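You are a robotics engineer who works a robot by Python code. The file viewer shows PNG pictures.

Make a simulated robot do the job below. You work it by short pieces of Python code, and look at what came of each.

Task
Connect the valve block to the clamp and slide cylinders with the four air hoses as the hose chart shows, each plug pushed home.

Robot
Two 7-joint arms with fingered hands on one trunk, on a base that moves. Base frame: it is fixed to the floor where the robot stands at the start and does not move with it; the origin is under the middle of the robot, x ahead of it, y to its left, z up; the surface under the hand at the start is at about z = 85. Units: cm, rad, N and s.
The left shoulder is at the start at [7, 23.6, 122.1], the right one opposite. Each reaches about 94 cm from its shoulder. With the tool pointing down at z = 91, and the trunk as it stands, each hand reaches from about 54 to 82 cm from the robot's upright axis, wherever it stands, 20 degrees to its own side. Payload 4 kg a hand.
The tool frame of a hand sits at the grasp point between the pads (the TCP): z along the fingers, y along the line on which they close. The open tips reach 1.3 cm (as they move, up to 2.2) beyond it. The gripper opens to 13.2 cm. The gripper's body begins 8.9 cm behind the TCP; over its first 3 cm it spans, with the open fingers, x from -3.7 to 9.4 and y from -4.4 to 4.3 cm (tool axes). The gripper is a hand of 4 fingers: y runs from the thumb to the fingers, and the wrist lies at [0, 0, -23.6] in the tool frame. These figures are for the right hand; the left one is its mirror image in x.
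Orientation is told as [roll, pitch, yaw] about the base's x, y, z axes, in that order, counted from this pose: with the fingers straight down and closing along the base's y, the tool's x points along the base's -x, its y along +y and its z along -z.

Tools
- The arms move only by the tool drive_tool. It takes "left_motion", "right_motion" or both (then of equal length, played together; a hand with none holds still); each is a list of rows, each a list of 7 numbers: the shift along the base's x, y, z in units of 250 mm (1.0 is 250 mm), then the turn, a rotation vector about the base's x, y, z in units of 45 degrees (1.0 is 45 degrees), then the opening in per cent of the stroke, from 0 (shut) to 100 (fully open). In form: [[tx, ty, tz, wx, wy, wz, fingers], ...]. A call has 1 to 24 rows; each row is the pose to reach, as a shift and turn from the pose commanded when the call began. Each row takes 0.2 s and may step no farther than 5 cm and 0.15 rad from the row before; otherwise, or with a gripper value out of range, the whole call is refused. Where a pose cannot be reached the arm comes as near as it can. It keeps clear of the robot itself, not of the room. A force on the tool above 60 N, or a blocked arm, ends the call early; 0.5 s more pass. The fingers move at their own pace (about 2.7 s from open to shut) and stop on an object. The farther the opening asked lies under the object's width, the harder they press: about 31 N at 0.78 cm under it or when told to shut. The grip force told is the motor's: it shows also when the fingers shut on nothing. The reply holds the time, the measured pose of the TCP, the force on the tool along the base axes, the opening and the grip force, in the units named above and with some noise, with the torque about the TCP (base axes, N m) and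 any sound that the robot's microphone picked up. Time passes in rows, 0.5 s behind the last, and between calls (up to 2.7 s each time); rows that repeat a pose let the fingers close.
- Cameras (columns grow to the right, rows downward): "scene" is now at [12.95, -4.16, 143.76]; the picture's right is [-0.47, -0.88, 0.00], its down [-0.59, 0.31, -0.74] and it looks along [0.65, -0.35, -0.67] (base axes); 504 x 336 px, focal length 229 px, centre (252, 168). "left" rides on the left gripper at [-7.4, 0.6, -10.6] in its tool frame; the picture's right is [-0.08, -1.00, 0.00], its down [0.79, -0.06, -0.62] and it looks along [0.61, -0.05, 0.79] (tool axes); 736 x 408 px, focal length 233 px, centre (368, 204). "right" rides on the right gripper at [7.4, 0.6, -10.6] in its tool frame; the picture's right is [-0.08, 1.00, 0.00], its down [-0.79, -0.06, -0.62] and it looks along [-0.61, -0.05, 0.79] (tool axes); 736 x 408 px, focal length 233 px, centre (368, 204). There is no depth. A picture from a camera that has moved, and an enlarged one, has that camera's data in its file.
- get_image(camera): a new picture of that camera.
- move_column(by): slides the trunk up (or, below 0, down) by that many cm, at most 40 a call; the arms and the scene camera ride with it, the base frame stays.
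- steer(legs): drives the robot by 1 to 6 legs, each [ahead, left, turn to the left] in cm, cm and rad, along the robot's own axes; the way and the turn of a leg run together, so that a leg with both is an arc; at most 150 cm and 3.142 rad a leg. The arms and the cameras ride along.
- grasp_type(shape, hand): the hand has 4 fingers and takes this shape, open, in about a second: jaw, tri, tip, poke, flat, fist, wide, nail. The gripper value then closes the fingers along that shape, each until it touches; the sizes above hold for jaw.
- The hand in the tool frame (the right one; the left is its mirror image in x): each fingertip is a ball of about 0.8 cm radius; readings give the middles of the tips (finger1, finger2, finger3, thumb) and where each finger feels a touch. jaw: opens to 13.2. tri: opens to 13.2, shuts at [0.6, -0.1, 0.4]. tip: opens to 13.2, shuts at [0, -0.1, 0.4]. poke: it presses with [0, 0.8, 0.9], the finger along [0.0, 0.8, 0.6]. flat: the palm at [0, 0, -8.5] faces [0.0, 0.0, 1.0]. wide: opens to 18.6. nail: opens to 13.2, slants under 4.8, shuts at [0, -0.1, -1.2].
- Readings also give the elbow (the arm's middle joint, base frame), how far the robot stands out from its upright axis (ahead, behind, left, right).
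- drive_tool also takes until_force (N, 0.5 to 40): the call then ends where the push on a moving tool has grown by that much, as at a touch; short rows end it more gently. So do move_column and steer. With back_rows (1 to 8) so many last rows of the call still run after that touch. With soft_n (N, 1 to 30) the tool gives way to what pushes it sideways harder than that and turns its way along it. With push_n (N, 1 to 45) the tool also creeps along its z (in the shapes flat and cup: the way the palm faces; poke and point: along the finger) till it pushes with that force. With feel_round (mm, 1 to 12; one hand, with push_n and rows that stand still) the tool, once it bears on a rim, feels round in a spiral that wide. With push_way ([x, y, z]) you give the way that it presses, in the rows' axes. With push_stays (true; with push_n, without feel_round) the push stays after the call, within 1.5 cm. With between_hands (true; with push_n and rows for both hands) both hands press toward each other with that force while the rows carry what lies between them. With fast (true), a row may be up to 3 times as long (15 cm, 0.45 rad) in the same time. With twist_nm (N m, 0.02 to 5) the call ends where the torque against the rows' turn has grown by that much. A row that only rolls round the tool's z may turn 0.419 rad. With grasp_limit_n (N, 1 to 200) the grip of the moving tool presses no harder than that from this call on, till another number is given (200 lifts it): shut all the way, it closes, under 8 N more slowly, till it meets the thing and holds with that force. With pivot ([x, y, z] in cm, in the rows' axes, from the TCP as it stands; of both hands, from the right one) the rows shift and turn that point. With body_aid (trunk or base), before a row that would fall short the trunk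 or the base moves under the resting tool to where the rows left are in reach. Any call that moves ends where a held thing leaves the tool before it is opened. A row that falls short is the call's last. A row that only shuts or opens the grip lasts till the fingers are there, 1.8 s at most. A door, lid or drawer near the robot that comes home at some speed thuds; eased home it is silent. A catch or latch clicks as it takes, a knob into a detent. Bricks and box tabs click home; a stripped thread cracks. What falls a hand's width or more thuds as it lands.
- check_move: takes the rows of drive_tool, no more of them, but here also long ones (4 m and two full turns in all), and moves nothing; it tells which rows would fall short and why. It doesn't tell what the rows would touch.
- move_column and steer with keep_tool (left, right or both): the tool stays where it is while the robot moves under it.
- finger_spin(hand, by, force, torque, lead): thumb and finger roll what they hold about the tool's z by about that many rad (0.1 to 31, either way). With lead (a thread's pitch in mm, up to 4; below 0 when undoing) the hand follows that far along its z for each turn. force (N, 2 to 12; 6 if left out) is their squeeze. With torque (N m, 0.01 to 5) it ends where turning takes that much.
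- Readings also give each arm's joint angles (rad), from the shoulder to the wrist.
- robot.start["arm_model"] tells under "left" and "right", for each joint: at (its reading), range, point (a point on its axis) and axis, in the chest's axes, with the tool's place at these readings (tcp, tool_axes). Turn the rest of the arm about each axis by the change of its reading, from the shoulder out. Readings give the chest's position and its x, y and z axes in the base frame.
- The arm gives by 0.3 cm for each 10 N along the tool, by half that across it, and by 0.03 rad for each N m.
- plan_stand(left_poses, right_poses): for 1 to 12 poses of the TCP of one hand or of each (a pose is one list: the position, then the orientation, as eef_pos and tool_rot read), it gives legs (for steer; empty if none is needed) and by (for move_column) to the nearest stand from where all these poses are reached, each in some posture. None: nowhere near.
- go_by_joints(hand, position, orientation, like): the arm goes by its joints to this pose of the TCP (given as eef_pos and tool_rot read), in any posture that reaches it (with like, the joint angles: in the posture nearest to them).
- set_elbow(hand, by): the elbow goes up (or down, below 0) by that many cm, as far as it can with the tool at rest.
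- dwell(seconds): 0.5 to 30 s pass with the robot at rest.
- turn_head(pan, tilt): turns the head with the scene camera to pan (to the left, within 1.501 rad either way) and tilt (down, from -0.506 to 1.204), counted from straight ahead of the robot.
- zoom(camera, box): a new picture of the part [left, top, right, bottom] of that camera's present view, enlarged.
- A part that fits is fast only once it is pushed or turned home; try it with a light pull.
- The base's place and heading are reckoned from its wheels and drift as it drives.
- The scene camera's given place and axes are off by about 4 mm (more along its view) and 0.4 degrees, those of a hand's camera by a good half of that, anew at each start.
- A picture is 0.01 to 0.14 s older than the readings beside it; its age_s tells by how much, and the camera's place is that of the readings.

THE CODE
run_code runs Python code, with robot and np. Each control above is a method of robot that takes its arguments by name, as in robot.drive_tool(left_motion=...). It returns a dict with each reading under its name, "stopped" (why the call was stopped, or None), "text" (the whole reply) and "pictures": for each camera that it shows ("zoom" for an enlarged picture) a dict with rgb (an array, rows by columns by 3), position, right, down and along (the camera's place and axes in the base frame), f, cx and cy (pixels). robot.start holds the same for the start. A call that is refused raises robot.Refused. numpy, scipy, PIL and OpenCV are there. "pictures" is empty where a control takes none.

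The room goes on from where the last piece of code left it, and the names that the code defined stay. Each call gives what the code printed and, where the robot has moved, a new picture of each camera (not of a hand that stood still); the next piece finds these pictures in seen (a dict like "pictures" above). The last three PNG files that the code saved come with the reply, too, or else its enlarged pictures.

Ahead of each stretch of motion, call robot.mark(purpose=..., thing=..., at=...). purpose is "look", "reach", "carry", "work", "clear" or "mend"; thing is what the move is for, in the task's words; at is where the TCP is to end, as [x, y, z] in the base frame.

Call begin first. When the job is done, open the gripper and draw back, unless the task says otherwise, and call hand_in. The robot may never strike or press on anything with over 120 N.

Request:
begin()

```text
The code runs in /workdir/runs/start0.
time_s: 0.0
left_eef_pos: [48.22, -6.05, 119.94]
left_tool_rot: [0.001, 0.001, 0.0]
left_ft_force: [0.3, -0.9, -0.5]
left_wrist_torque: [0.01, 0.0, 0.01]
left_finger_gap: 13.19
left_gripper_force: 0.0
left_shape: jaw
left_fingertips: [[-2.28, 7.38, 0.51], [0.01, 7.43, 0.51], [2.31, 7.37, 0.49], [0.06, -7.57, 0.37]]
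left_joint angles: [2.454, -0.073, -1.915, 1.332, -1.438, 0.946, -1.834]
left_elbow: [29.63, 17.89, 147.93]
right_eef_pos: [46.51, -49.58, 116.67]
right_tool_rot: [0.001, -0.002, 0.0]
right_ft_force: [0.1, 0.0, 0.0]
right_wrist_torque: [-0.01, 0.04, 0.01]
right_finger_gap: 13.18
right_gripper_force: 0.0
right_shape: jaw
right_fingertips: [[2.33, 7.41, 0.53], [0.16, 7.42, 0.57], [-2.34, 7.42, 0.55], [0.01, -7.51, 0.42]]
right_joint angles: [2.52, -0.065, 2.009, 1.632, 1.147, 0.922, 1.587]
right_elbow: [28.25, -24.06, 149.45]
trunk travel left (down, up): [-70.0, 24.0]
robot x, y, heading: [0.16, 0.06, -0.0]
stands out: [58.2, 28.8, 29.5, 58.3]
chest position: [0.4, -0.09, 122.11]
chest axes: [[1.0, 0.0, -0.0033], [0.0, 1.0, 0.0014], [0.0033, -0.0014, 1.0]]
head pan, tilt: [-0.487, 0.731]
at 0 s; pictures: scene, right, left
```

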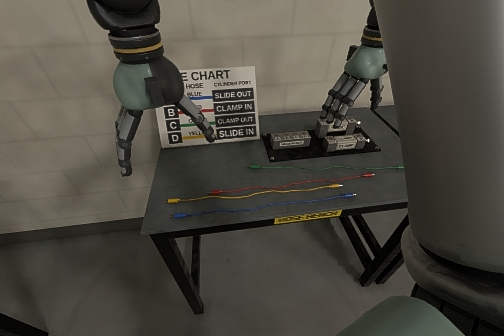

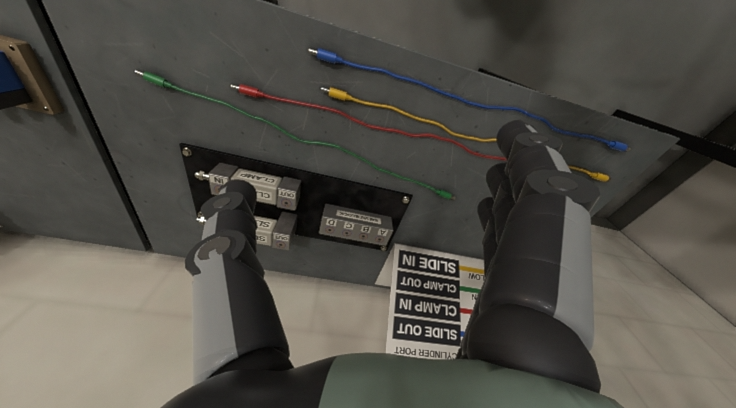

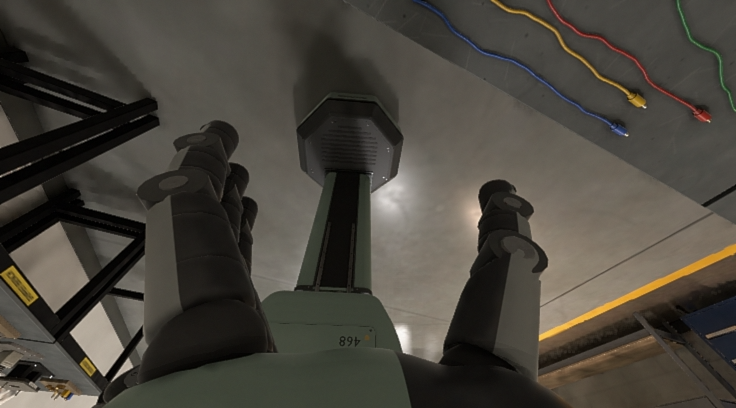

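```python
from PIL import Image
import json
print(robot.start.keys())
for k,v in robot.start['pictures'].items():
    print(k,{a:(np.round(b,4).tolist() if a!='rgb' else b.shape) for a,b in v.items()})
print(robot.start['arm_model'])
def save(p,name):
    Image.fromarray(p['rgb']).save(name)
z1=robot.zoom(camera='scene',box=[150,55,280,155]);print(z1['text'])
z2=robot.zoom(camera='scene',box=[250,95,400,175])
z3=robot.zoom(camera='right',box=[170,130,430,280])
save(z1['pictures']['zoom'],'a.png');save(z2['pictures']['zoom'],'b.png');save(z3['pictures']['zoom'],'c.png')
```

```text
dict_keys(['stopped', 'text', 'time_s', 'left_eef_pos', 'left_tool_rot', 'left_ft_force', 'left_wrist_torque', 'left_finger_gap', 'left_gripper_force', 'left_shape', 'left_fingertips', 'left_joint angles', 'left_elbow', 'right_eef_pos', 'right_tool_rot', 'right_ft_force', 'right_wrist_torque', 'right_finger_gap', 'right_gripper_force', 'right_shape', 'right_fingertips', 'right_joint angles', 'right_elbow', 'trunk travel left (down, up)', 'robot x, y, heading', 'stands out', 'chest position', 'chest axes', 'head pan, tilt', 'pictures', 'arm_model'])
scene {'position': [12.95, -4.16, 143.76], 'right': [-0.4685, -0.8835, 0.0003], 'down': [-0.593, 0.3142, -0.7413], 'along': [0.6549, -0.3475, -0.6711], 'f': 229.1, 'cx': 252.0, 'cy': 168.0, 'age_s': 0.041, 'rgb': (336, 504, 3)}
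right {'position': [39.23, -49.01, 127.21], 'right': [0.0765, 0.9971, 0.0011], 'down': [0.7859, -0.061, 0.6153], 'along': [0.6136, -0.0463, -0.7882], 'f': 233.0, 'cx': 368.0, 'cy': 204.0, 'age_s': 0.035, 'rgb': (408, 736, 3)}
left {'position': [55.65, -5.46, 130.62], 'right': [0.0765, -0.9971, -0.0006], 'down': [-0.7842, -0.0605, 0.6177], 'along': [-0.6159, -0.0468, -0.7865], 'f': 233.0, 'cx': 368.0, 'cy': 204.0, 'age_s': 0.017, 'rgb': (408, 736, 3)}
{'left': {'at': [2.45323, -0.07261, -1.9155, 1.33116, -1.43745, 0.9451, -1.83364], 'range': [[-1.15192, 2.96706], [-0.40143, 2.56563], [-2.56563, 2.56563], [0.03491, 2.51327], [-1.46608, 1.46608], [-2.00713, 2.00713], [-3.00197, 3.00197]], 'point': [[6.6, 16.4, 0.03], [6.6, 23.72, 0.02], [13.17, 22.98, 8.07], [29.2, 18.29, 26.02], [41.1, -7.26, 26.49], [47.27, -5.62, 21.92], [47.3, -5.63, 16.42]], 'axis': [[0.0, -1.0, 0.0014], [-0.7744, 0.0009, 0.6327], [-0.631, 0.0715, -0.7725], [0.7444, 0.3362, -0.5769], [-0.5611, -0.1534, -0.8134], [-0.2598, 0.9657, -0.0029], [-0.0054, 0.0016, 1.0]], 'slides': [False, False, False, False, False, False, False], 'tcp': [47.4, -5.65, -1.71], 'tool_axes': [[-1.0, 0.0, -0.0054], [0.0, 1.0, -0.0016], [0.0054, -0.0016, -1.0]]}, 'right': {'at': [2.52008, -0.06458, 2.00852, 1.63136, 1.14703, 0.92118, 1.5872], 'range': [[-1.15192, 2.96706], [-0.40143, 2.56563], [-2.56563, 2.56563], [0.03491, 2.51327], [-1.46608, 1.46608], [-2.00713, 2.00713], [-3.00197, 3.00197]], 'point': [[6.6, -16.06, 0.07], [6.6, -23.38, 0.08], [12.62, -22.7, 8.56], [27.88, -23.94, 27.71], [39.39, -49.3, 23.34], [45.66, -49.21, 18.63], [45.69, -49.21, 13.13]], 'axis': [[0.0, -1.0, 0.0014], [0.8149, -0.0008, -0.5796], [0.5783, 0.0656, 0.8131], [0.7223, 0.4222, -0.5478], [0.6002, 0.0108, 0.7998], [-0.0161, 0.9999, -0.0014], [0.0058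, -0.0013, -1.0]], 'slides': [False, False, False, False, False, False, False], 'tcp': [45.8, -49.24, -5.01], 'tool_axes': [[-1.0, 0.0002, -0.0058], [0.0003, 1.0, -0.0013], [0.0058, -0.0013, -1.0]]}}
3.36 times; it has an f, cx and cy of its own
at 0 s; pictures: a.png, b.png, c.png
```

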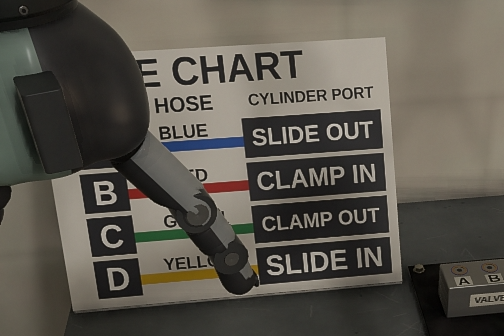

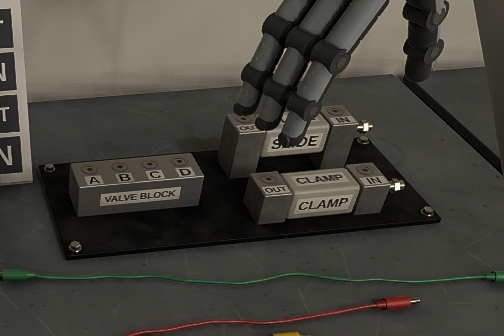

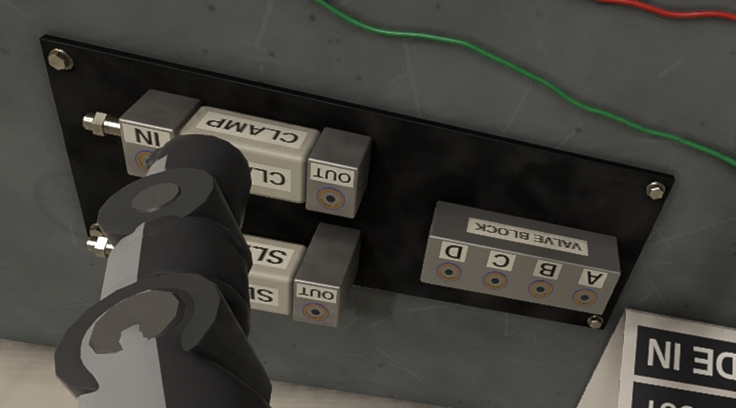

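```python
import os,pickle
P={}
def zoom(cam,box,name=None):
    r=robot.zoom(camera=cam,box=list(map(float,box)))
    p=r['pictures']['zoom']
    if name: save(p,name+'.png'); P[name]=p
    return p
def ray(p,u,v):
    d=np.array(p['along'])+np.array(p['right'])*(u-p['cx'])/p['f']+np.array(p['down'])*(v-p['cy'])/p['f']
    return np.array(p['position'],float),d/np.linalg.norm(d)
def onz(p,u,v,z):
    o,d=ray(p,u,v);return o+d*(z-o[2])/d[2]
def proj(p,X):
    d=np.array(X,float)-np.array(p['position']);a=d@np.array(p['along'])
    return np.array([p['cx']+p['f']*(d@np.array(p['right']))/a,p['cy']+p['f']*(d@np.array(p['down']))/a])
def tri(*obs):
    A=np.zeros((3,3));b=np.zeros(3);rs=[]
    for p,u,v in obs:
        o,d=ray(p,u,v);M=np.eye(3)-np.outer(d,d);A+=M;b+=M@o;rs.append((o,M))
    X=np.linalg.solve(A,b)
    return X,[float(np.linalg.norm(M@(X-o))) for o,M in rs]
np.set_printoptions(precision=2,suppress=True,linewidth=160)
P['s_blocks']=z2['pictures']['zoom'];P['r_blocks']=z3['pictures']['zoom']
zoom('right',[120,35,380,125],'r_plugs1')
zoom('right',[420,110,660,220],'r_plugs2')
zoom('left',[580,60,736,150],'l_plugs')
```

```text
at 0 s; pictures: r_plugs1.png, r_plugs2.png, l_plugs.png
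```

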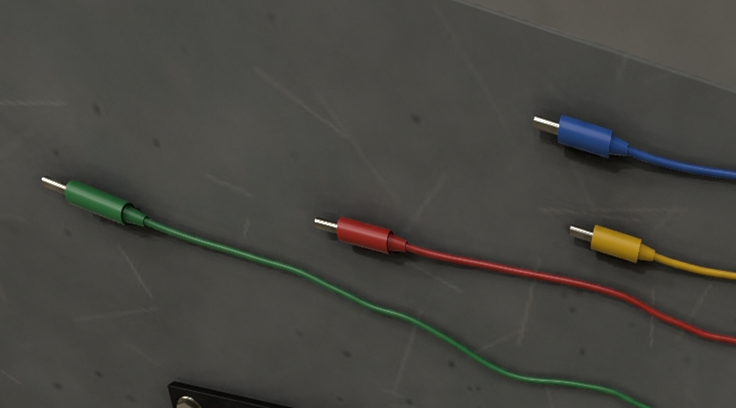

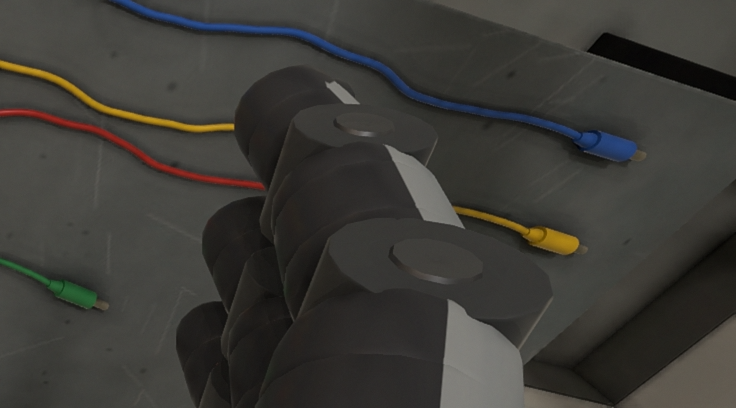

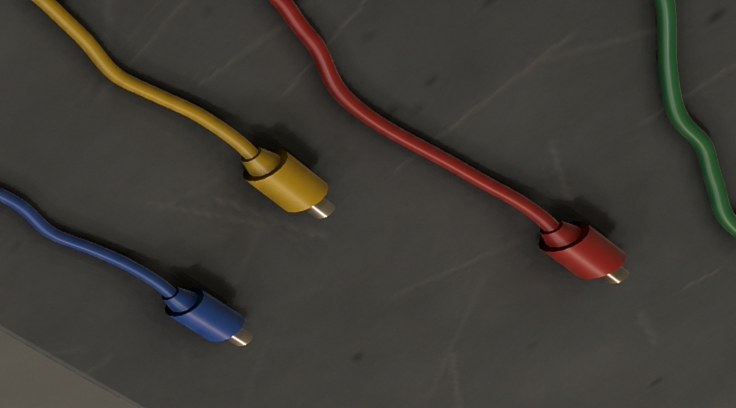

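```python
zoom('scene',[150,150,280,235],'s_plugsL')
zoom('scene',[310,150,420,215],'s_plugsR')
zoom('scene',[260,115,344,171],'s_valve')
```

```text
at 0 s; pictures: s_plugsL.png, s_plugsR.png, s_valve.png
```

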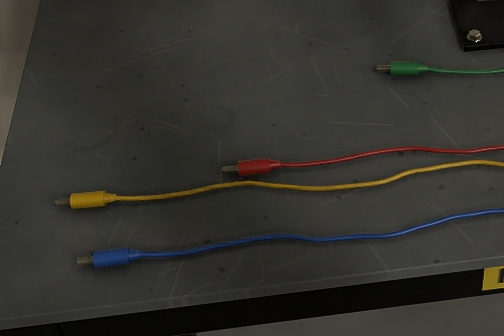

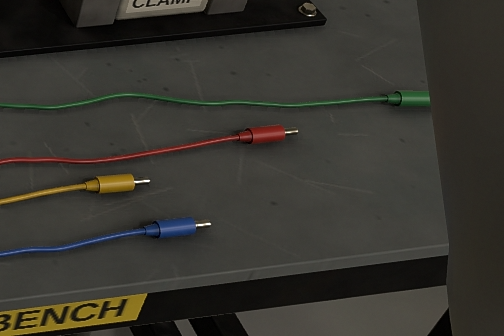

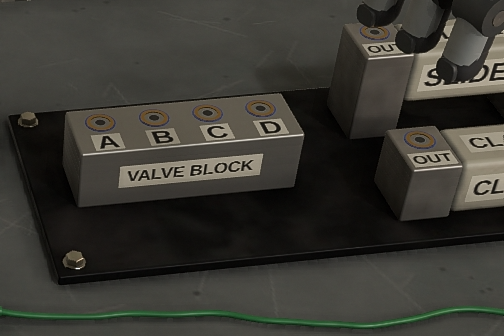

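```python
sv,rb,sb=P['s_valve'],P['r_blocks'],P['s_blocks']
for n,o in dict(A=[(sv,100,122),(rb,585,297)],B=[(sv,154,118),(rb,541,289)],C=[(sv,208,113),(rb,495,281)],D=[(sv,261,108),(rb,449,272)],
  CO=[(sv,420,140),(rb,331,198)],SO=[(sv,375,32),(rb,316,312)],CI=[(sb,367,171),(rb,148,160)]).items():
    print(n,*tri(*o))
r1,r2,sl,sr,lp=P['r_plugs1'],P['r_plugs2'],P['s_plugsL'],P['s_plugsR'],P['l_plugs']
for n,o in dict(bR_tip=[(r1,534,120),(sr,211,224),(lp,247,341)],yR_tip=[(r1,570,231),(sr,149,181),(lp,329,213)],rR_tip=[(r1,315,222),(sr,298,131),(lp,623,279)],
   bR_back=[(r1,629,150),(sr,145,232),(lp,172,293)],yR_back=[(r1,655,256),(sr,85,186),(lp,251,155)],rR_back=[(r1,408,246),(sr,240,137),(lp,550,227)],gR_back=[(r1,147,222),(sr,386,99)],
   bL_tip=[(r2,645,157),(sl,78,262)],yL_tip=[(r2,587,250),(sl,55,203)],gL_tip=[(r2,108,306),(sl,375,69)],bL_back=[(r2,578,138),(sl,141,254)],gL_back=[(r2,50,285),(sl,428,68)]).items():
    print(n,*tri(*o))
```

```text
A [ 76.86 -49.29  91.49] [0.1326175328701942, 0.13261753287020966]
B [ 75.57 -52.76  91.53] [0.17338443467217915, 0.17338443467213815]
C [ 74.32 -56.29  91.58] [0.19093579193831386, 0.1909357919383193]
D [ 72.96 -59.7   91.7 ] [0.1790110568863886, 0.17901105688637373]
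CO [ 65.27 -66.87  91.48] [0.22385083013010726, 0.22385083013015075]
SO [ 73.75 -69.66  94.42] [0.17010078913152055, 0.17010078913149854]
CI [ 61.11 -78.41  91.43] [0.27903779487187014, 0.27903779487186553]
bR_tip [ 41.7  -58.26  85.86] [0.28894794527978557, 0.39005526833217485, 0.13869537351342395]
yR_tip [ 47.06 -57.42  85.9 ] [0.31270488207297165, 0.40239076398601487, 0.11268417971518628]
rR_tip [ 45.52 -71.86  85.89] [0.30916564888528353, 0.3659266711023858, 0.09271983685563091]
bR_back [ 43.42 -53.49  85.85] [0.29438887329603397, 0.40907974323981183, 0.16095221379400143]
yR_back [ 48.85 -52.7   85.91] [0.2518301568923471, 0.3936864281682511, 0.17409043963761206]
rR_back [ 47.19 -67.07  85.85] [0.33724085697808903, 0.48873814103240504, 0.17539577350086405]
gR_back [ 44.72 -81.33  85.95] [0.32308755992912325, 0.32308755992912913]
bL_tip [61.43 -1.66 86.54] [0.33829652165163665, 0.3382965216516458]
yL_tip [68.19 -1.39 86.55] [0.2756016587219805, 0.2756016587219348]
gL_tip [ 70.63 -32.41  86.41] [0.20225035386252438, 0.20225035386256243]
bL_back [59.96 -6.22 86.39] [0.3049492463742007, 0.3049492463741967]
gL_back [ 68.14 -36.83  86.74] [0.2847021432204771, 0.28470214322047266]
at 0 s; pictures: none, as the robot has not moved
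```

```python
S=robot.start['pictures']
s0,r0,l0=S['scene'],S['right'],S['left']
A_=np.array([76.86,-49.29]);D_=np.array([72.96,-59.7])
er=(D_-A_)/np.linalg.norm(D_-A_);ef=np.array([-er[1],er[0]])
print(er,ef,np.arctan2(ef[1],ef[0]))
def rf(X): return np.array([X[:2]@er,X[:2]@ef,X[2]])
for n,(p,u,v,z) in dict(cornerFL=(s0,141,234,85),edgeF=(s0,405,201,85),backL=(s0,162,148,85),chartBL=(s0,163,148,85),chartBR=(s0,260,139,85),back=(s0,300,112,85),
   r_edge1=(r0,300,18,85),r_edge2=(r0,680,140,85),r_back=(r0,330,280,85),r_seam1=(r0,150,250,85),r_seam2=(r0,35,5,85),
   plate1=(r0,180,144,85.6),plate2=(r0,411,194,85.6),plate3=(r0,386,251,85.6),
   bLt=(sl,78,262,85.9),bLb=(sl,141,254,85.9),yLt=(sl,55,203,85.9),yLb=(sl,118,198,85.9),rLt=(sl,223,169,85.9),rLb=(sl,281,164,85.9),gLt=(sl,375,69,85.9),gLb=(sl,428,68,85.9),gRt=(r1,42,181,85.9),gRb=(r1,147,222,85.9)).items():
    X=onz(p,u,v,z);print(n,X,rf(X))
zoom('right',[222,68,284,108],'r_red')
zoom('scene',[0,100,504,336],'s_low')
zoom('right',[370,230,520,370],'r_chart')
```

```text
[-0.35 -0.94] [ 0.94 -0.35] -0.35845481431139853
cornerFL [60.17  7.2  85.  ] [-27.85  53.82  85.  ]
edgeF [ 32.34 -71.58  85.  ] [55.68 55.39 85.  ]
backL [99.25 -6.86 85.  ] [-28.4   95.34  85.  ]
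chartBL [99.05 -7.23 85.  ] [-27.98  95.29  85.  ]
chartBR [ 85.59 -46.72  85.  ] [13.72 96.54 85.  ]
back [ 97.12 -77.26  85.  ] [ 38.28 118.06  85.  ]
r_edge1 [ 38.04 -58.53  85.  ] [41.46 56.16 85.  ]
r_edge2 [61.32  8.65 85.  ] [-29.62  54.39  85.  ]
r_back [100.82 -65.44  85.  ] [ 25.92 117.37  85.  ]
r_seam1 [  83.3  -111.67   85.  ] [ 75.35 117.18  85.  ]
r_seam2 [ 33.87 -94.56  85.  ] [76.66 64.89 85.  ]
plate1 [ 54.58 -85.68  85.6 ] [61.09 81.17 85.6 ]
plate2 [ 69.58 -41.84  85.6 ] [14.77 79.83 85.6 ]
plate3 [ 87.99 -47.86  85.6 ] [13.95 99.18 85.6 ]
bLt [61.54 -1.71 85.9 ] [-19.99  58.23  85.9 ]
bLb [59.97 -6.3  85.9 ] [-15.14  58.37  85.9 ]
yLt [68.43 -1.4  85.9 ] [-22.69  64.57  85.9 ]
yLb [66.5 -6.2 85.9] [-17.53  64.45  85.9 ]
rLt [ 65.45 -15.1   85.9 ] [-8.82 66.59 85.9 ]
rLb [ 63.64 -19.77  85.9 ] [-3.82 66.53 85.9 ]
gLt [ 70.86 -32.63  85.9 ] [ 5.7 77.8 85.9]
gLb [ 68.57 -37.28  85.9 ] [10.85 77.28 85.9 ]
gRt [ 42.55 -85.65  85.9 ] [65.28 69.89 85.9 ]
gRb [ 44.96 -81.11  85.9 ] [60.18 70.55 85.9 ]
at 0 s; pictures: r_red.png, s_low.png, r_chart.png
```

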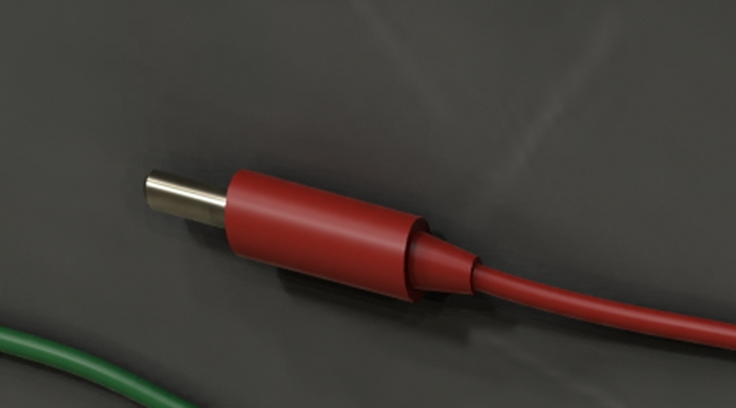

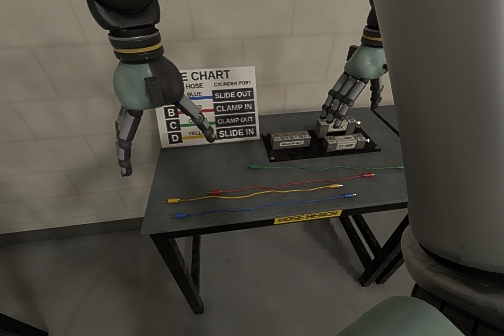

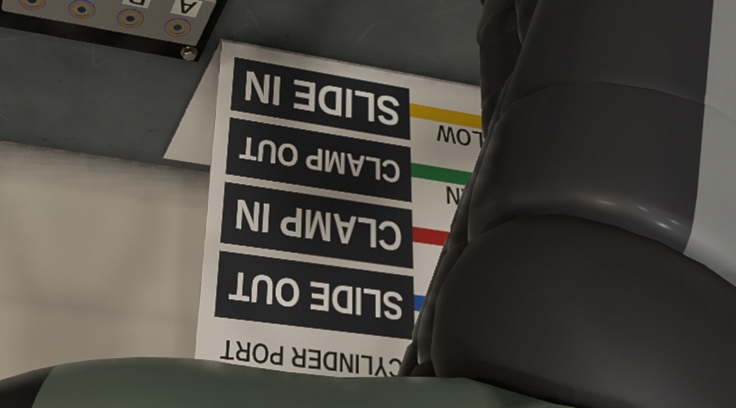

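```python
p=P['r_red']
pts={n:onz(p,u,v,85.85) for n,(u,v) in dict(tip=(148,189),front=(236,213),back=(416,259),cone=(477,275),e1=(333,193),e2=(312,279),s1=(190,179),s2=(181,218),h1=(600,299),h2=(594,325)).items()}
dd=lambda a,b:np.linalg.norm(pts[a]-pts[b])
print(dd('tip','front'),dd('front','back'),dd('back','cone'),dd('e1','e2'),dd('s1','s2'),dd('h1','h2'))
from scipy.spatial.transform import Rotation as Rot
AM=robot.start['arm_model']
def rotv(a,t):
    a=np.asarray(a,float);a=a/np.linalg.norm(a);K=np.array([[0,-a[2],a[1]],[a[2],0,-a[0]],[-a[1],a[0],0]])
    return np.eye(3)+np.sin(t)*K+(1-np.cos(t))*K@K
MD={}
for h in AM:
    m=AM[h];U,_,Vt=np.linalg.svd(np.array(m['tool_axes']).T)
    MD[h]=dict(at=np.array(m['at']),rng=np.array(m['range']),pt=np.array(m['point']),ax=np.array(m['axis'])/np.linalg.norm(m['axis'],axis=1)[:,None],tcp=np.array(m['tcp']),R=U@Vt)
def fk(h,q):
    m=MD[h];R=np.eye(3);t=np.zeros(3);ps=[];axs=[]
    for i in range(7):
        ps.append(R@m['pt'][i]+t);axs.append(R@m['ax'][i])
        Ri=rotv(m['ax'][i],q[i]-m['at'][i]);ti=m['pt'][i]-Ri@m['pt'][i]
        t=R@ti+t;R=R@Ri
    return R@m['tcp']+t,R@m['R'],np.array(ps),np.array(axs)
R0=np.diag([-1.,1,-1])
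def rpy2R(r): return Rot.from_euler('xyz',r).as_matrix()@R0
def R2rpy(R): return Rot.from_matrix(R@R0.T).as_euler('xyz')
for h in AM:
    print(h);x,R,ps,axs=fk(h,np.zeros(7));print(x,'\n',R,'\n',np.c_[ps,axs])
```

```text
1.3218371653755747 2.7526666333538574 0.9466544859353377 1.4657942214342305 0.6595525695759761 0.4427581393053345
left
[  6.94  23.6  -94.21] 
 [[-0.  1.  0.]
 [ 1.  0. -0.]
 [-0.  0. -1.]] 
 [[  6.6   16.4    0.03   0.    -1.     0.  ]
 [  6.6   23.72   0.02   1.     0.     0.  ]
 [  6.64  23.71 -10.4   -0.     0.     1.  ]
 [  9.86  23.68 -34.7    0.    -1.     0.  ]
 [  6.82  23.64 -62.73   1.     0.     0.  ]
 [  6.85  23.63 -70.58   0.    -1.     0.  ]
 [  6.87  23.63 -76.08  -0.     0.     1.  ]]
right
[  6.92 -23.54 -94.15] 
 [[-0.  1.  0.]
 [ 1.  0. -0.]
 [-0.  0. -1.]] 
 [[  6.6  -16.06   0.07   0.    -1.     0.  ]
 [  6.6  -23.38   0.08  -1.     0.    -0.  ]
 [  6.64 -23.4  -10.34   0.    -0.    -1.  ]
 [  9.87 -23.44 -34.65   0.    -1.     0.  ]
 [  6.82 -23.49 -62.67  -1.    -0.    -0.  ]
 [  6.85 -23.49 -70.51  -0.    -1.     0.  ]
 [  6.87 -23.51 -76.01   0.    -0.    -1.  ]]
at 0 s; pictures: none, as the robot has not moved
```

```python
robot.mark(purpose='reach',thing='green hose plug',at=[46.5,-49.6,116.7])
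r=robot.grasp_type(shape='tip',hand='right');print(r['text'])
zoom('scene',[300,30,400,130],'s_hand')
```

```text
time_s: 0.9
left_eef_pos: [48.21, -6.05, 119.93]
left_tool_rot: [0.001, 0.001, 0.0]
left_ft_force: [0.4, -0.5, 0.0]
left_wrist_torque: [0.04, 0.0, 0.0]
left_finger_gap: 13.19
left_gripper_force: 0.2
left_shape: jaw
left_fingertips: [[-2.28, 7.38, 0.51], [0.01, 7.43, 0.51], [2.31, 7.37, 0.49], [0.06, -7.57, 0.37]]
left_joint angles: [2.454, -0.073, -1.916, 1.33, -1.438, 0.946, -1.834]
left_elbow: [29.63, 18.1, 148.09]
right_eef_pos: [46.47, -49.61, 116.66]
right_tool_rot: [0.003, 0.0, 0.0]
right_ft_force: [-0.5, -0.1, 0.3]
right_wrist_torque: [0.02, 0.0, 0.0]
right_finger_gap: 13.19
right_gripper_force: 0.0
right_shape: tip
right_fingertips: [[2.37, 9.92, -0.9], [0.16, 7.42, 0.57], [-2.33, 9.86, -0.94], [0.02, -7.64, 0.38]]
right_joint angles: [2.52, -0.063, 2.009, 1.63, 1.148, 0.922, 1.587]
right_elbow: [28.36, -24.22, 149.49]
trunk travel left (down, up): [-70.0, 24.0]
robot x, y, heading: [0.16, 0.06, -0.0]
stands out: [58.2, 28.8, 29.6, 58.3]
chest position: [0.41, -0.09, 122.11]
chest axes: [[1.0, 0.0, -0.0033], [0.0, 1.0, 0.0014], [0.0033, -0.0014, 1.0]]
head pan, tilt: [-0.487, 0.731]
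at 1 s; pictures: scene, s_hand.png
```

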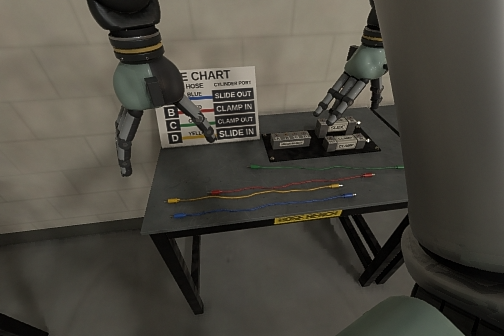

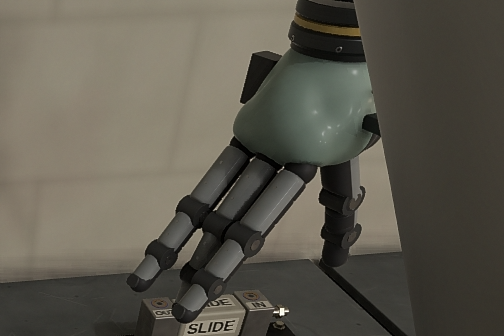

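```python
ER=np.r_[er,0];EF=np.r_[ef,0];EZ=np.array([0,0,1.])
def W(r,f,z): return ER*r+EF*f+EZ*z
def unit(v): v=np.asarray(v,float);return v/np.linalg.norm(v)
SG={'right':1,'left':-1}
def hand_R(h,a,c,ang):
    # a: plug axis (to its tip); c: unit vector normal to a, the side on which the wrist lies; ang: angle between tool z and a
    z=np.cos(ang)*a-np.sin(ang)*c
    cam=np.sin(ang)*a+np.cos(ang)*c
    x=SG[h]*cam
    return np.c_[x,np.cross(z,x),z]
def grasp_R(h,a,ang,roll):
    R=hand_R(h,a,EZ,ang)
    for s in (1,-1):
        Q=rotv(a,s*roll)@R
        if Q[2,1]>=0: return Q
def ins_R(h,az,ang):
    # az: 0 = wrist to own side, pi/2 = wrist toward the robot
    c=np.cos(az)*ER*SG[h]-np.sin(az)*EF
    return hand_R(h,-EZ,c,ang)
def ik(h,X,R,q0,it=60,k=0.15):
    q=np.array(q0,float);lo,hi=MD[h]['rng'].T;mid=(lo+hi)/2;half=(hi-lo)/2
    for i in range(it):
        x,Rc,ps,axs=fk(h,q)
        e=np.r_[(X-x)/30,Rot.from_matrix(R@Rc.T).as_rotvec()]
        J=np.r_[np.cross(axs,x-ps).T/30,axs.T]
        Ji=J.T@np.linalg.inv(J@J.T+1e-3*np.eye(6))
        g=-((q-mid)/half)**5/half
        dq=Ji@e+(np.eye(7)-Ji@J)@g*(k if i<it-8 else 0)
        n=np.abs(dq).max()
        if n>0.3:dq*=0.3/n
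        q=np.clip(q+dq,lo,hi)
    x,Rc,ps,axs=fk(h,q)
    err=np.linalg.norm(X-x)+30*np.linalg.norm(Rot.from_matrix(R@Rc.T).as_rotvec())
    return q,err,np.min(np.minimum(q-lo,hi-q)),ps[3]
d2r=np.pi/180
ANG=45*d2r
GL=dict(y=W(-20,64.5,86),g=W(8.5,77.5,86),r=W(-6,66.5,86),b=W(-17,58.3,86))
GR=dict(y=W(34.5,64.2,86),g=W(62.5,70.2,86),r=W(48.5,67.8,86),b=W(37,59.5,86))
PT=dict(A=W(19.3,89.3,93.5),D=W(30.4,89.3,93.5),CO=W(39.8,84.6,93.5),CI=W(52.1,84.7,93.5),SO=W(39.5,93.5,96.5),SI=W(52,93.5,96.5))
def evalstand(r_,f_,zc,verbose=False):
    Rb=np.c_[EF,-ER,EZ];o=W(r_,f_,zc);worst=9;out=[]
    for h,G,a,ports in (('left',GL,-ER,'A D'.split()),('right',GR,ER,'CO CI SO SI'.split())):
        L=[(n,X,grasp_R(h,a,ANG,6*d2r)) for n,X in G.items()]+[(n,PT[n],ins_R(h,40*d2r,ANG)) for n in ports]
        for n,X,R in L:
            q,e,m,el=ik(h,Rb.T@(X-o),Rb.T@R,MD[h]['at'])
            m=m if e<0.3 else -e
            worst=min(worst,m);out.append(round(m,2))
            if verbose: print(h,n,q,round(e,2),round(m,2),el)
    return worst,out
for zc in (122,134,144):
    for f_ in (8,14,20):
        print(zc,f_,evalstand(22,f_,zc))
```

```text
122 8 (np.float64(-66.25320415883834), [np.float64(0.0), np.float64(-66.25), np.float64(-2.87), np.float64(0.0), np.float64(0.68), np.float64(0.39), np.float64(-48.66), np.float64(-14.53), np.float64(-25.46), np.float64(-53.39), np.float64(0.25), np.float64(0.13), np.float64(-34.4), np.float64(-53.69)])
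122 14 (np.float64(-59.33922044745452), [np.float64(0.0), np.float64(-51.55), np.float64(0.0), np.float64(0.0), np.float64(0.71), np.float64(0.62), np.float64(-57.16), np.float64(-7.95), np.float64(-35.36), np.float64(-59.34), np.float64(0.1), np.float64(0.14), np.float64(0.23), np.float64(-0.32)])
122 20 (np.float64(-63.24579342579662), [np.float64(0.0), np.float64(-17.64), np.float64(0.0), np.float64(0.0), np.float64(0.72), np.float64(0.7), np.float64(-62.42), np.float64(-14.56), np.float64(-43.15), np.float64(-63.25), np.float64(0.01), np.float64(0.08), np.float64(0.14), np.float64(0.16)])
134 8 (np.float64(-75.58480099934066), [np.float64(0.05), np.float64(-75.58), np.float64(-1.49), np.float64(0.06), np.float64(0.48), np.float64(0.09), np.float64(-43.68), np.float64(0.03), np.float64(-18.57), np.float64(-52.18), np.float64(0.27), np.float64(-6.38), np.float64(-50.63), np.float64(-64.64)])
134 14 (np.float64(-63.52879925061309), [np.float64(0.08), np.float64(-63.53), np.float64(0.03), np.float64(0.0), np.float64(0.8), np.float64(0.54), np.float64(-58.07), np.float64(-4.23), np.float64(-28.68), np.float64(-63.08), np.float64(0.21), np.float64(0.17), np.float64(0.33), np.float64(-32.53)])
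134 20 (np.float64(-71.2600246582758), [np.float64(0.02), np.float64(-47.65), np.float64(0.01), np.float64(0.0), np.float64(0.91), np.float64(0.7), np.float64(-67.87), np.float64(-8.4), np.float64(-39.52), np.float64(-71.26), np.float64(0.09), np.float64(0.14), np.float64(0.21), np.float64(0.17)])
144 8 (np.float64(-80.75363549846617), [np.float64(-8.07), np.float64(-80.75), np.float64(-49.4), np.float64(0.07), np.float64(-2.54), np.float64(-5.34), np.float64(-9.15), np.float64(0.23), np.float64(0.1), np.float64(-37.7), np.float64(-5.76), np.float64(-51.22), np.float64(-69.42), np.float64(-75.99)])
144 14 (np.float64(-78.64742355383953), [np.float64(0.09), np.float64(-78.65), np.float64(0.01), np.float64(0.08), np.float64(0.64), np.float64(0.33), np.float64(-45.9), np.float64(0.02), np.float64(-13.71), np.float64(-55.25), np.float64(0.23), np.float64(0.35), np.float64(-24.4), np.float64(-56.49)])
144 20 (np.float64(-69.38516278570913), [np.float64(0.09), np.float64(-64.52), np.float64(0.02), np.float64(0.09), np.float64(0.84), np.float64(0.59), np.float64(-63.01), np.float64(-3.24), np.float64(-27.55), np.float64(-69.39), np.float64(0.18), np.float64(0.19), np.float64(0.25), np.float64(0.3)])
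at 1 s; pictures: none, as the robot has not moved
```

```python
def bfk(h,Q):
    m=MD[h];N=len(Q);R=np.tile(np.eye(3),(N,1,1));t=np.zeros((N,3));ps=[];axs=[]
    for i in range(7):
        ps.append(R@m['pt'][i]+t);axs.append(R@m['ax'][i])
        a=m['ax'][i];K=np.array([[0,-a[2],a[1]],[a[2],0,-a[0]],[-a[1],a[0],0]]);th=(Q[:,i]-m['at'][i])[:,None,None]
        Ri=np.eye(3)+np.sin(th)*K+(1-np.cos(th))*(K@K)
        ti=m['pt'][i]-Ri@m['pt'][i]
        t=np.einsum('nij,nj->ni',R,ti)+t;R=R@Ri
    return R@m['tcp']+t,R@m['R'],np.stack(ps,1),np.stack(axs,1)
rng=np.random.default_rng(0)
def allik(h,X,R,N=150,it=45):
    lo,hi=MD[h]['rng'].T;Q=lo+(hi-lo)*rng.uniform(.1,.9,(N,7))
    for i in range(it):
        x,Rc,ps,axs=bfk(h,Q)
        e=np.c_[(X-x)/30,Rot.from_matrix(R@Rc.transpose(0,2,1)).as_rotvec()]
        J=np.concatenate([np.cross(axs,x[:,None]-ps)/30,axs],2).transpose(0,2,1)
        dq=(J.transpose(0,2,1)@np.linalg.solve(J@J.transpose(0,2,1)+2e-3*np.eye(6),e[...,None]))[...,0]
        dq*=np.minimum(1,0.5/np.abs(dq).max(1))[:,None]
        Q=np.clip(Q+dq,lo,hi)
    x,Rc,ps,axs=bfk(h,Q)
    err=np.linalg.norm(X-x,axis=1)+30*np.linalg.norm(Rot.from_matrix(R@Rc.transpose(0,2,1)).as_rotvec(),axis=1)
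    ok=err<0.2
    return Q[ok],np.minimum(Q-lo,hi-Q).min(1)[ok],ps[ok,3]
def evalstand(r_,f_,zc,verbose=False,az=40,ang=ANG):
    Rb=np.c_[EF,-ER,EZ];o=W(r_,f_,zc);out=[]
    for h,G,a,ports in (('left',GL,-ER,'A D'.split()),('right',GR,ER,'CO CI SO SI'.split())):
        L=[(n,X,grasp_R(h,a,ang,6*d2r)) for n,X in G.items()]+[(n,PT[n],ins_R(h,az*d2r,ang)) for n in ports]
        for n,X,R in L:
            Q,m,el=allik(h,Rb.T@(X-o),Rb.T@R)
            out.append('%s:%.2f'%(n,m.max() if len(m) else -1))
            if verbose and len(m): i=m.argmax();print(h,n,Q[i],round(m[i],2),el[i],len(m))
    return ' '.join(out)
import time;t=time.time()
for zc in (122,134,144):
    for f_ in (8,14,20):
        print(zc,f_,evalstand(22,f_,zc))
print(time.time()-t)
evalstand(22,18,134,True)
```

```text
122 8 y:0.00 g:-1.00 r:-1.00 b:0.02 A:0.69 D:0.41 y:-1.00 g:0.00 r:-1.00 b:-1.00 CO:0.83 CI:0.78 SO:0.47 SI:-1.00
122 14 y:0.00 g:0.06 r:0.00 b:0.00 A:0.83 D:0.62 y:-1.00 g:0.02 r:0.00 b:0.05 CO:0.84 CI:0.79 SO:0.78 SI:0.71
122 20 y:0.00 g:-1.00 r:0.02 b:0.00 A:0.83 D:0.74 y:0.00 g:0.00 r:0.01 b:0.10 CO:0.77 CI:0.81 SO:0.77 SI:0.76
134 8 y:0.14 g:-1.00 r:0.04 b:0.07 A:0.56 D:0.14 y:0.09 g:0.36 r:0.12 b:-1.00 CO:0.91 CI:0.74 SO:-1.00 SI:-1.00
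134 14 y:0.06 g:-1.00 r:0.01 b:0.02 A:0.80 D:0.54 y:-1.00 g:0.12 r:0.00 b:0.00 CO:0.90 CI:0.90 SO:0.81 SI:0.61
134 20 y:0.05 g:0.13 r:0.04 b:0.01 A:0.92 D:0.70 y:0.00 g:0.07 r:0.04 b:0.00 CO:0.93 CI:0.96 SO:0.90 SI:0.87
144 8 y:0.47 g:-1.00 r:0.36 b:0.26 A:-1.00 D:-1.00 y:-1.00 g:0.26 r:0.39 b:0.23 CO:0.63 CI:-1.00 SO:-1.00 SI:-1.00
144 14 y:0.32 g:-1.00 r:0.25 b:0.18 A:0.65 D:0.34 y:0.21 g:0.47 r:0.31 b:0.02 CO:1.03 CI:0.85 SO:0.48 SI:-1.00
144 20 y:0.23 g:-1.00 r:0.09 b:0.14 A:0.84 D:0.59 y:0.00 g:0.28 r:0.10 b:0.00 CO:1.07 CI:1.06 SO:0.96 SI:0.77
20.11040186882019
left y [ 1.52  0.38 -2.44  1.47 -1.44 -0.22 -0.41] 0.03 [39.46 34.68 -4.01] 35
left g [ 0.95 -0.22 -0.71  0.37 -0.78 -1.83 -1.89] 0.17 [ 35.26  14.   -17.32] 60
left r [ 1.51 -0.01 -2.49  1.3  -1.45  0.07 -0.3 ] 0.01 [41.1  21.58 -4.58] 28
left b [ 1.54  0.33 -2.5   1.71 -1.44 -0.2  -0.15] 0.03 [40.   33.21 -3.27] 26
left A [ 1.23  0.5  -1.59  1.29 -0.53 -0.08 -0.25] 0.91 [ 36.72  37.73 -10.59] 74
left D [ 1.22  0.25 -1.57  1.14 -0.55 -0.18 -0.2 ] 0.65 [ 38.97  29.3  -11.69] 81
right g [ 0.46  0.56 -0.76  1.46  0.15 -1.95 -2.89] 0.06 [ 22.22 -39.89 -26.38] 57
right r [ 1.49 -0.04 -2.48  1.21 -1.47  0.09 -0.35] 0.0 [ 40.91 -19.96  -5.19] 28
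right b [ 1.5  -0.31 -2.49  1.34 -1.47  0.27 -0.04] 0.0 [ 38.9  -11.06  -4.53] 17
right CO [ 1.18  0.89 -1.55  1.51 -0.52  0.04 -0.36] 0.95 [ 29.19 -48.3   -9.15] 101
right CI [ 1.21  1.02 -1.61  1.36 -0.52  0.3  -0.48] 0.95 [ 26.07 -51.38  -7.23] 111
right SO [ 1.34  0.67 -1.67  1.13 -0.55  0.24 -0.34] 0.9 [ 34.98 -42.47  -6.74] 113
right SI [ 1.37  0.77 -1.76  0.95 -0.54  0.5  -0.45] 0.81 [ 33.16 -45.25  -5.64] 106
at 1 s; pictures: none, as the robot has not moved
```

```python
def evalx(r_,f_,zc,hd=0,verbose=False,ang=ANG):
    Rb=np.c_[EF,-ER,EZ]@rotv(EZ,hd);o=W(r_,f_,zc);out=[]
    for h,G,a,ports in (('right',GL,-ER,[('A',90),('D',55)]),('left',GR,ER,[('CO',60),('CI',60),('SO',45),('SI',45)])):
        L=[(n,X,grasp_R(h,a,ang,6*d2r)) for n,X in G.items()]+[(n,PT[n],ins_R(h,az*d2r,ang)) for n,az in ports]
        for n,X,R in L:
            Q,m,el=allik(h,Rb.T@(X-o),Rb.T@R,N=100)
            out.append('%s:%.2f'%(n,m.max() if len(m) else -1))
            if verbose and len(m): i=m.argmax();print(h,n,Q[i],round(m[i],2),el[i],len(m))
        out.append('|')
    return ' '.join(out)
for zc in (122,132):
    for f_ in (15,22):
        for r_ in (10,22,34):
            print(zc,f_,r_,evalx(r_,f_,zc))
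evalx(22,22,128,0,True)
```

```text
122 15 10 y:0.36 g:0.63 r:0.52 b:0.46 A:0.62 D:0.79 | y:0.49 g:-1.00 r:0.01 b:0.45 CO:0.00 CI:-1.00 SO:-1.00 SI:-1.00 |
122 15 22 y:-1.00 g:0.58 r:0.39 b:0.13 A:0.50 D:0.84 | y:0.48 g:-1.00 r:0.43 b:0.47 CO:0.41 CI:-1.00 SO:0.25 SI:-1.00 |
122 15 34 y:-1.00 g:0.25 r:-1.00 b:-1.00 A:0.20 D:0.75 | y:0.56 g:0.34 r:0.48 b:0.50 CO:0.71 CI:0.40 SO:0.62 SI:0.23 |
122 22 10 y:0.39 g:0.60 r:0.41 b:0.38 A:0.52 D:0.75 | y:0.45 g:-1.00 r:0.11 b:0.44 CO:0.10 CI:-1.00 SO:0.01 SI:-1.00 |
122 22 22 y:0.03 g:0.53 r:0.42 b:0.15 A:0.48 D:0.74 | y:0.45 g:0.02 r:0.46 b:0.39 CO:0.46 CI:0.09 SO:0.46 SI:-1.00 |
122 22 34 y:-1.00 g:0.43 r:0.09 b:-1.00 A:0.27 D:0.70 | y:0.43 g:0.40 r:0.47 b:0.31 CO:0.70 CI:0.45 SO:0.77 SI:0.44 |
132 15 10 y:0.32 g:0.74 r:0.69 b:0.47 A:0.82 D:0.96 | y:0.48 g:-1.00 r:-1.00 b:0.45 CO:-1.00 CI:-1.00 SO:-1.00 SI:-1.00 |
132 15 22 y:-1.00 g:0.53 r:0.35 b:0.09 A:0.54 D:0.95 | y:0.72 g:-1.00 r:0.37 b:0.71 CO:0.39 CI:-1.00 SO:0.15 SI:-1.00 |
132 15 34 y:-1.00 g:0.11 r:-1.00 b:-1.00 A:0.18 D:0.72 | y:0.75 g:0.25 r:0.69 b:0.71 CO:0.72 CI:0.38 SO:0.57 SI:0.12 |
132 22 10 y:0.39 g:0.74 r:0.71 b:0.51 A:0.82 D:0.88 | y:0.54 g:-1.00 r:0.06 b:0.49 CO:0.11 CI:-1.00 SO:-1.00 SI:-1.00 |
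132 22 22 y:-1.00 g:0.69 r:0.43 b:0.15 A:0.62 D:0.88 | y:0.64 g:-1.00 r:0.46 b:0.67 CO:0.47 CI:0.10 SO:0.43 SI:-1.00 |
132 22 34 y:-1.00 g:0.35 r:0.03 b:-1.00 A:0.30 D:0.84 | y:0.63 g:0.37 r:0.65 b:0.52 CO:0.80 CI:0.47 SO:0.75 SI:0.41 |
right y [ 1.   -0.39 -1.51  0.93 -0.64 -0.27  2.44] 0.01 [ 32.82  -7.33 -16.39] 5
right g [ 1.06  0.31 -1.4   1.36 -0.78 -0.02  2.34] 0.67 [ 36.63 -31.21 -15.83] 23
right r [ 1.02  0.05 -1.52  1.44 -0.68 -0.3   2.52] 0.45 [ 36.47 -21.91 -17.86] 43
right b [ 0.86 -0.24 -1.46  1.28 -0.67 -0.51  2.44] 0.16 [ 31.87 -11.98 -21.08] 18
right A [ 0.9   0.18 -1.03  1.5  -0.87 -1.32  0.32] 0.58 [ 34.8  -27.02 -20.12] 54
right D [ 1.4   0.73 -1.73  1.71 -0.53 -0.36  0.14] 0.81 [ 34.1  -44.24  -4.91] 61
left y [ 0.77  0.45 -1.23  1.84 -0.86 -0.37  2.38] 0.61 [ 30.11  36.27 -22.47] 31
left r [ 1.04  0.07 -1.52  1.43 -0.68 -0.27  2.52] 0.47 [ 36.8   23.11 -17.41] 44
left b [ 0.69  0.41 -1.23  1.92 -0.86 -0.51  2.4 ] 0.59 [ 28.54  34.73 -24.75] 23
left CO [ 1.15  0.07 -1.41  1.42 -0.79 -0.86  0.27] 0.47 [ 38.72  23.1  -13.54] 58
left CI [ 1.05 -0.3  -1.27  0.99 -0.57 -0.93 -0.11] 0.1 [ 35.16  10.66 -15.16] 40
left SO [ 1.34  0.04 -1.49  1.07 -0.71 -0.32 -0.01] 0.45 [40.61 22.13 -7.53] 46
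at 1 s; pictures: none, as the robot has not moved
```

```python
PT['B']=W(23,89.3,93.5);PT['C']=W(26.7,89.3,93.5)
def evall(r_,f_,zc,hd=0,verbose=False,ang=ANG,roll=6):
    Rb=np.c_[EF,-ER,EZ]@rotv(EZ,hd);o=W(r_,f_,zc);out=[];h='left'
    for G,a,ports in ((GL,-ER,[('A',45),('D',45)]),(GR,ER,[('CI',60),('SI',45)])):
        L=[(n,X,grasp_R(h,a,ang,roll*d2r)) for n,X in G.items()]+[(n,PT[n],ins_R(h,az*d2r,ang)) for n,az in ports]
        for n,X,R in L:
            Q,m,el=allik(h,Rb.T@(X-o),Rb.T@R,N=80,it=35)
            k=Q[:,2]<0;Q,m,el=Q[k],m[k],el[k]
            out.append('%s:%.2f'%(n,m.max() if len(m) else -1))
            if verbose and len(m): i=m.argmax();print(h,n,Q[i],round(m[i],2),el[i],len(m))
        out.append('|')
    return ' '.join(out)
for zc in (128,140):
    for f_ in (18,24):
        for r_ in (36,44,52):
            for hd in (-0.2,0.2):
                print(zc,f_,r_,hd,evall(r_,f_,zc,hd))
```

```text
128 18 36 -0.2 y:0.12 g:0.00 r:0.00 b:0.01 A:0.87 D:0.86 | y:0.50 g:0.62 r:0.62 b:0.39 CI:0.69 SI:0.75 |
128 18 36 0.2 y:0.12 g:0.10 r:0.00 b:0.05 A:0.87 D:0.68 | y:0.63 g:0.11 r:0.55 b:0.67 CI:0.21 SI:-1.00 |
128 18 44 -0.2 y:0.11 g:0.00 r:0.00 b:0.15 A:0.93 D:0.86 | y:0.51 g:0.59 r:0.64 b:0.38 CI:0.77 SI:0.80 |
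128 18 44 0.2 y:0.29 g:0.17 r:0.06 b:0.17 A:0.85 D:0.83 | y:0.72 g:0.35 r:0.67 b:0.63 CI:0.43 SI:0.24 |
128 18 52 -0.2 y:0.27 g:0.02 r:0.12 b:0.20 A:0.87 D:0.90 | y:0.56 g:0.59 r:0.43 b:0.41 CI:0.67 SI:0.85 |
128 18 52 0.2 y:0.51 g:0.22 r:0.16 b:0.35 A:0.84 D:0.83 | y:0.70 g:0.55 r:0.66 b:0.66 CI:0.64 SI:0.45 |
128 24 36 -0.2 y:-1.00 g:0.01 r:-1.00 b:0.03 A:0.66 D:0.65 | y:0.34 g:0.63 r:0.56 b:0.25 CI:0.66 SI:0.82 |
128 24 36 0.2 y:0.08 g:-1.00 r:0.00 b:0.02 A:0.72 D:0.82 | y:0.61 g:0.22 r:0.62 b:0.49 CI:0.29 SI:0.20 |
128 24 44 -0.2 y:0.09 g:0.00 r:-1.00 b:0.08 A:0.72 D:0.64 | y:0.35 g:0.58 r:0.47 b:0.23 CI:0.61 SI:0.82 |
128 24 44 0.2 y:0.23 g:0.01 r:0.05 b:0.16 A:0.83 D:0.88 | y:0.59 g:0.45 r:0.66 b:0.46 CI:0.51 SI:0.43 |
128 24 52 -0.2 y:0.27 g:0.01 r:0.13 b:0.47 A:0.84 D:0.70 | y:0.39 g:0.60 r:0.44 b:0.24 CI:0.49 SI:0.79 |
128 24 52 0.2 y:0.38 g:0.03 r:0.14 b:0.34 A:0.80 D:0.88 | y:0.63 g:0.64 r:0.68 b:0.47 CI:0.72 SI:0.62 |
140 18 36 -0.2 y:0.39 g:0.13 r:0.16 b:0.15 A:1.09 D:1.08 | y:0.79 g:0.58 r:0.85 b:0.70 CI:0.72 SI:0.66 |
140 18 36 0.2 y:0.46 g:-1.00 r:0.22 b:0.30 A:0.75 D:0.57 | y:0.79 g:-1.00 r:0.45 b:0.87 CI:0.14 SI:-1.00 |
140 18 44 -0.2 y:0.61 g:0.19 r:0.29 b:0.26 A:1.08 D:1.07 | y:0.80 g:0.79 r:0.82 b:0.68 CI:0.93 SI:0.87 |
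140 18 44 0.2 y:0.65 g:0.31 r:0.22 b:0.49 A:0.83 D:0.71 | y:0.86 g:0.21 r:0.63 b:0.88 CI:0.38 SI:0.02 |
140 18 52 -0.2 y:0.63 g:0.31 r:0.48 b:0.45 A:1.06 D:1.06 | y:0.84 g:0.86 r:0.89 b:0.71 CI:0.88 SI:1.02 |
140 18 52 0.2 y:0.64 g:0.35 r:0.50 b:0.70 A:0.66 D:0.81 | y:0.67 g:0.44 r:0.80 b:0.87 CI:0.58 SI:0.31 |
140 24 36 -0.2 y:0.26 g:0.01 r:0.13 b:0.25 A:0.88 D:0.87 | y:0.64 g:0.61 r:0.86 b:0.57 CI:0.77 SI:0.77 |
140 24 36 0.2 y:0.36 g:0.27 r:0.15 b:0.28 A:0.94 D:0.74 | y:0.88 g:0.11 r:0.56 b:0.78 CI:0.27 SI:0.10 |
140 24 44 -0.2 y:0.35 g:0.11 r:0.27 b:0.27 A:0.94 D:0.86 | y:0.66 g:0.83 r:0.76 b:0.56 CI:0.80 SI:0.98 |
140 24 44 0.2 y:0.58 g:0.35 r:0.27 b:0.44 A:0.98 D:0.89 | y:0.88 g:0.36 r:0.75 b:0.76 CI:0.49 SI:0.35 |
140 24 52 -0.2 y:0.66 g:0.22 r:0.24 b:0.53 A:1.05 D:0.91 | y:0.70 g:0.83 r:0.73 b:0.59 CI:0.69 SI:0.98 |
140 24 52 0.2 y:0.70 g:0.45 r:0.40 b:0.66 A:0.89 D:0.98 | y:0.82 g:0.57 r:0.89 b:0.78 CI:0.69 SI:0.55 |
at 1 s; pictures: none, as the robot has not moved
```

```python
print(evall(52,19,140,0.08,True))
g=robot.get_image(camera='right');print(g['right_fingertips'] if 'right_fingertips' in g else g.keys())
save(g['pictures']['right'],'a.png')
zoom('left',[368,100,736,408],'b')
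zoom('right',[0,0,200,280],'c')
```

```text
left y [ 0.63  0.85 -0.85  0.9  -0.75 -1.13 -2.24] 0.72 [ 22.89  48.22 -18.71] 33
left g [ 0.83  0.27 -0.86  0.65 -0.77 -1.52 -2.12] 0.49 [ 33.25  30.7  -21.37] 36
left r [ 0.5   0.66 -0.6   1.13 -0.93 -1.51 -2.08] 0.49 [ 22.54  43.63 -23.76] 35
left b [ 0.25  0.91 -0.48  1.26 -0.77 -1.32 -2.25] 0.69 [ 14.99  50.15 -21.13] 23
left A [ 1.16  0.73 -1.63  0.97 -0.46  0.38 -0.52] 0.93 [ 32.14  44.61 -11.28] 37
left D [ 1.15  0.65 -1.62  1.15 -0.43  0.15 -0.41] 0.94 [ 33.45  42.34 -12.17] 42
left y [ 0.95  0.88 -1.66  1.52 -0.54  0.33  1.99] 0.9 [ 26.35  48.54 -14.47] 23
left g [ 1.01  0.23 -1.72  1.21 -0.49  0.1   2.27] 0.63 [ 35.61  28.62 -18.71] 25
left r [ 1.04  0.58 -1.78  1.44 -0.44  0.19  2.2 ] 0.79 [ 32.83  40.02 -16.19] 16
left b [ 0.81  0.94 -1.55  1.68 -0.55  0.19  1.97] 0.83 [ 23.43  49.81 -15.86] 24
left CI [ 0.95  0.36 -1.44  1.41 -0.41 -0.6  -0.2 ] 0.76 [ 34.23  33.1  -19.08] 39
left SI [ 1.21  0.2  -1.62  0.94 -0.49 -0.04 -0.26] 0.61 [ 38.97  27.69 -12.33] 43
y:0.72 g:0.49 r:0.49 b:0.69 A:0.93 D:0.94 | y:0.90 g:0.63 r:0.79 b:0.83 CI:0.76 SI:0.61 |
dict_keys(['stopped', 'text', 'taken', 'pictures'])
at 1 s; pictures: a.png, b.png, c.png
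```

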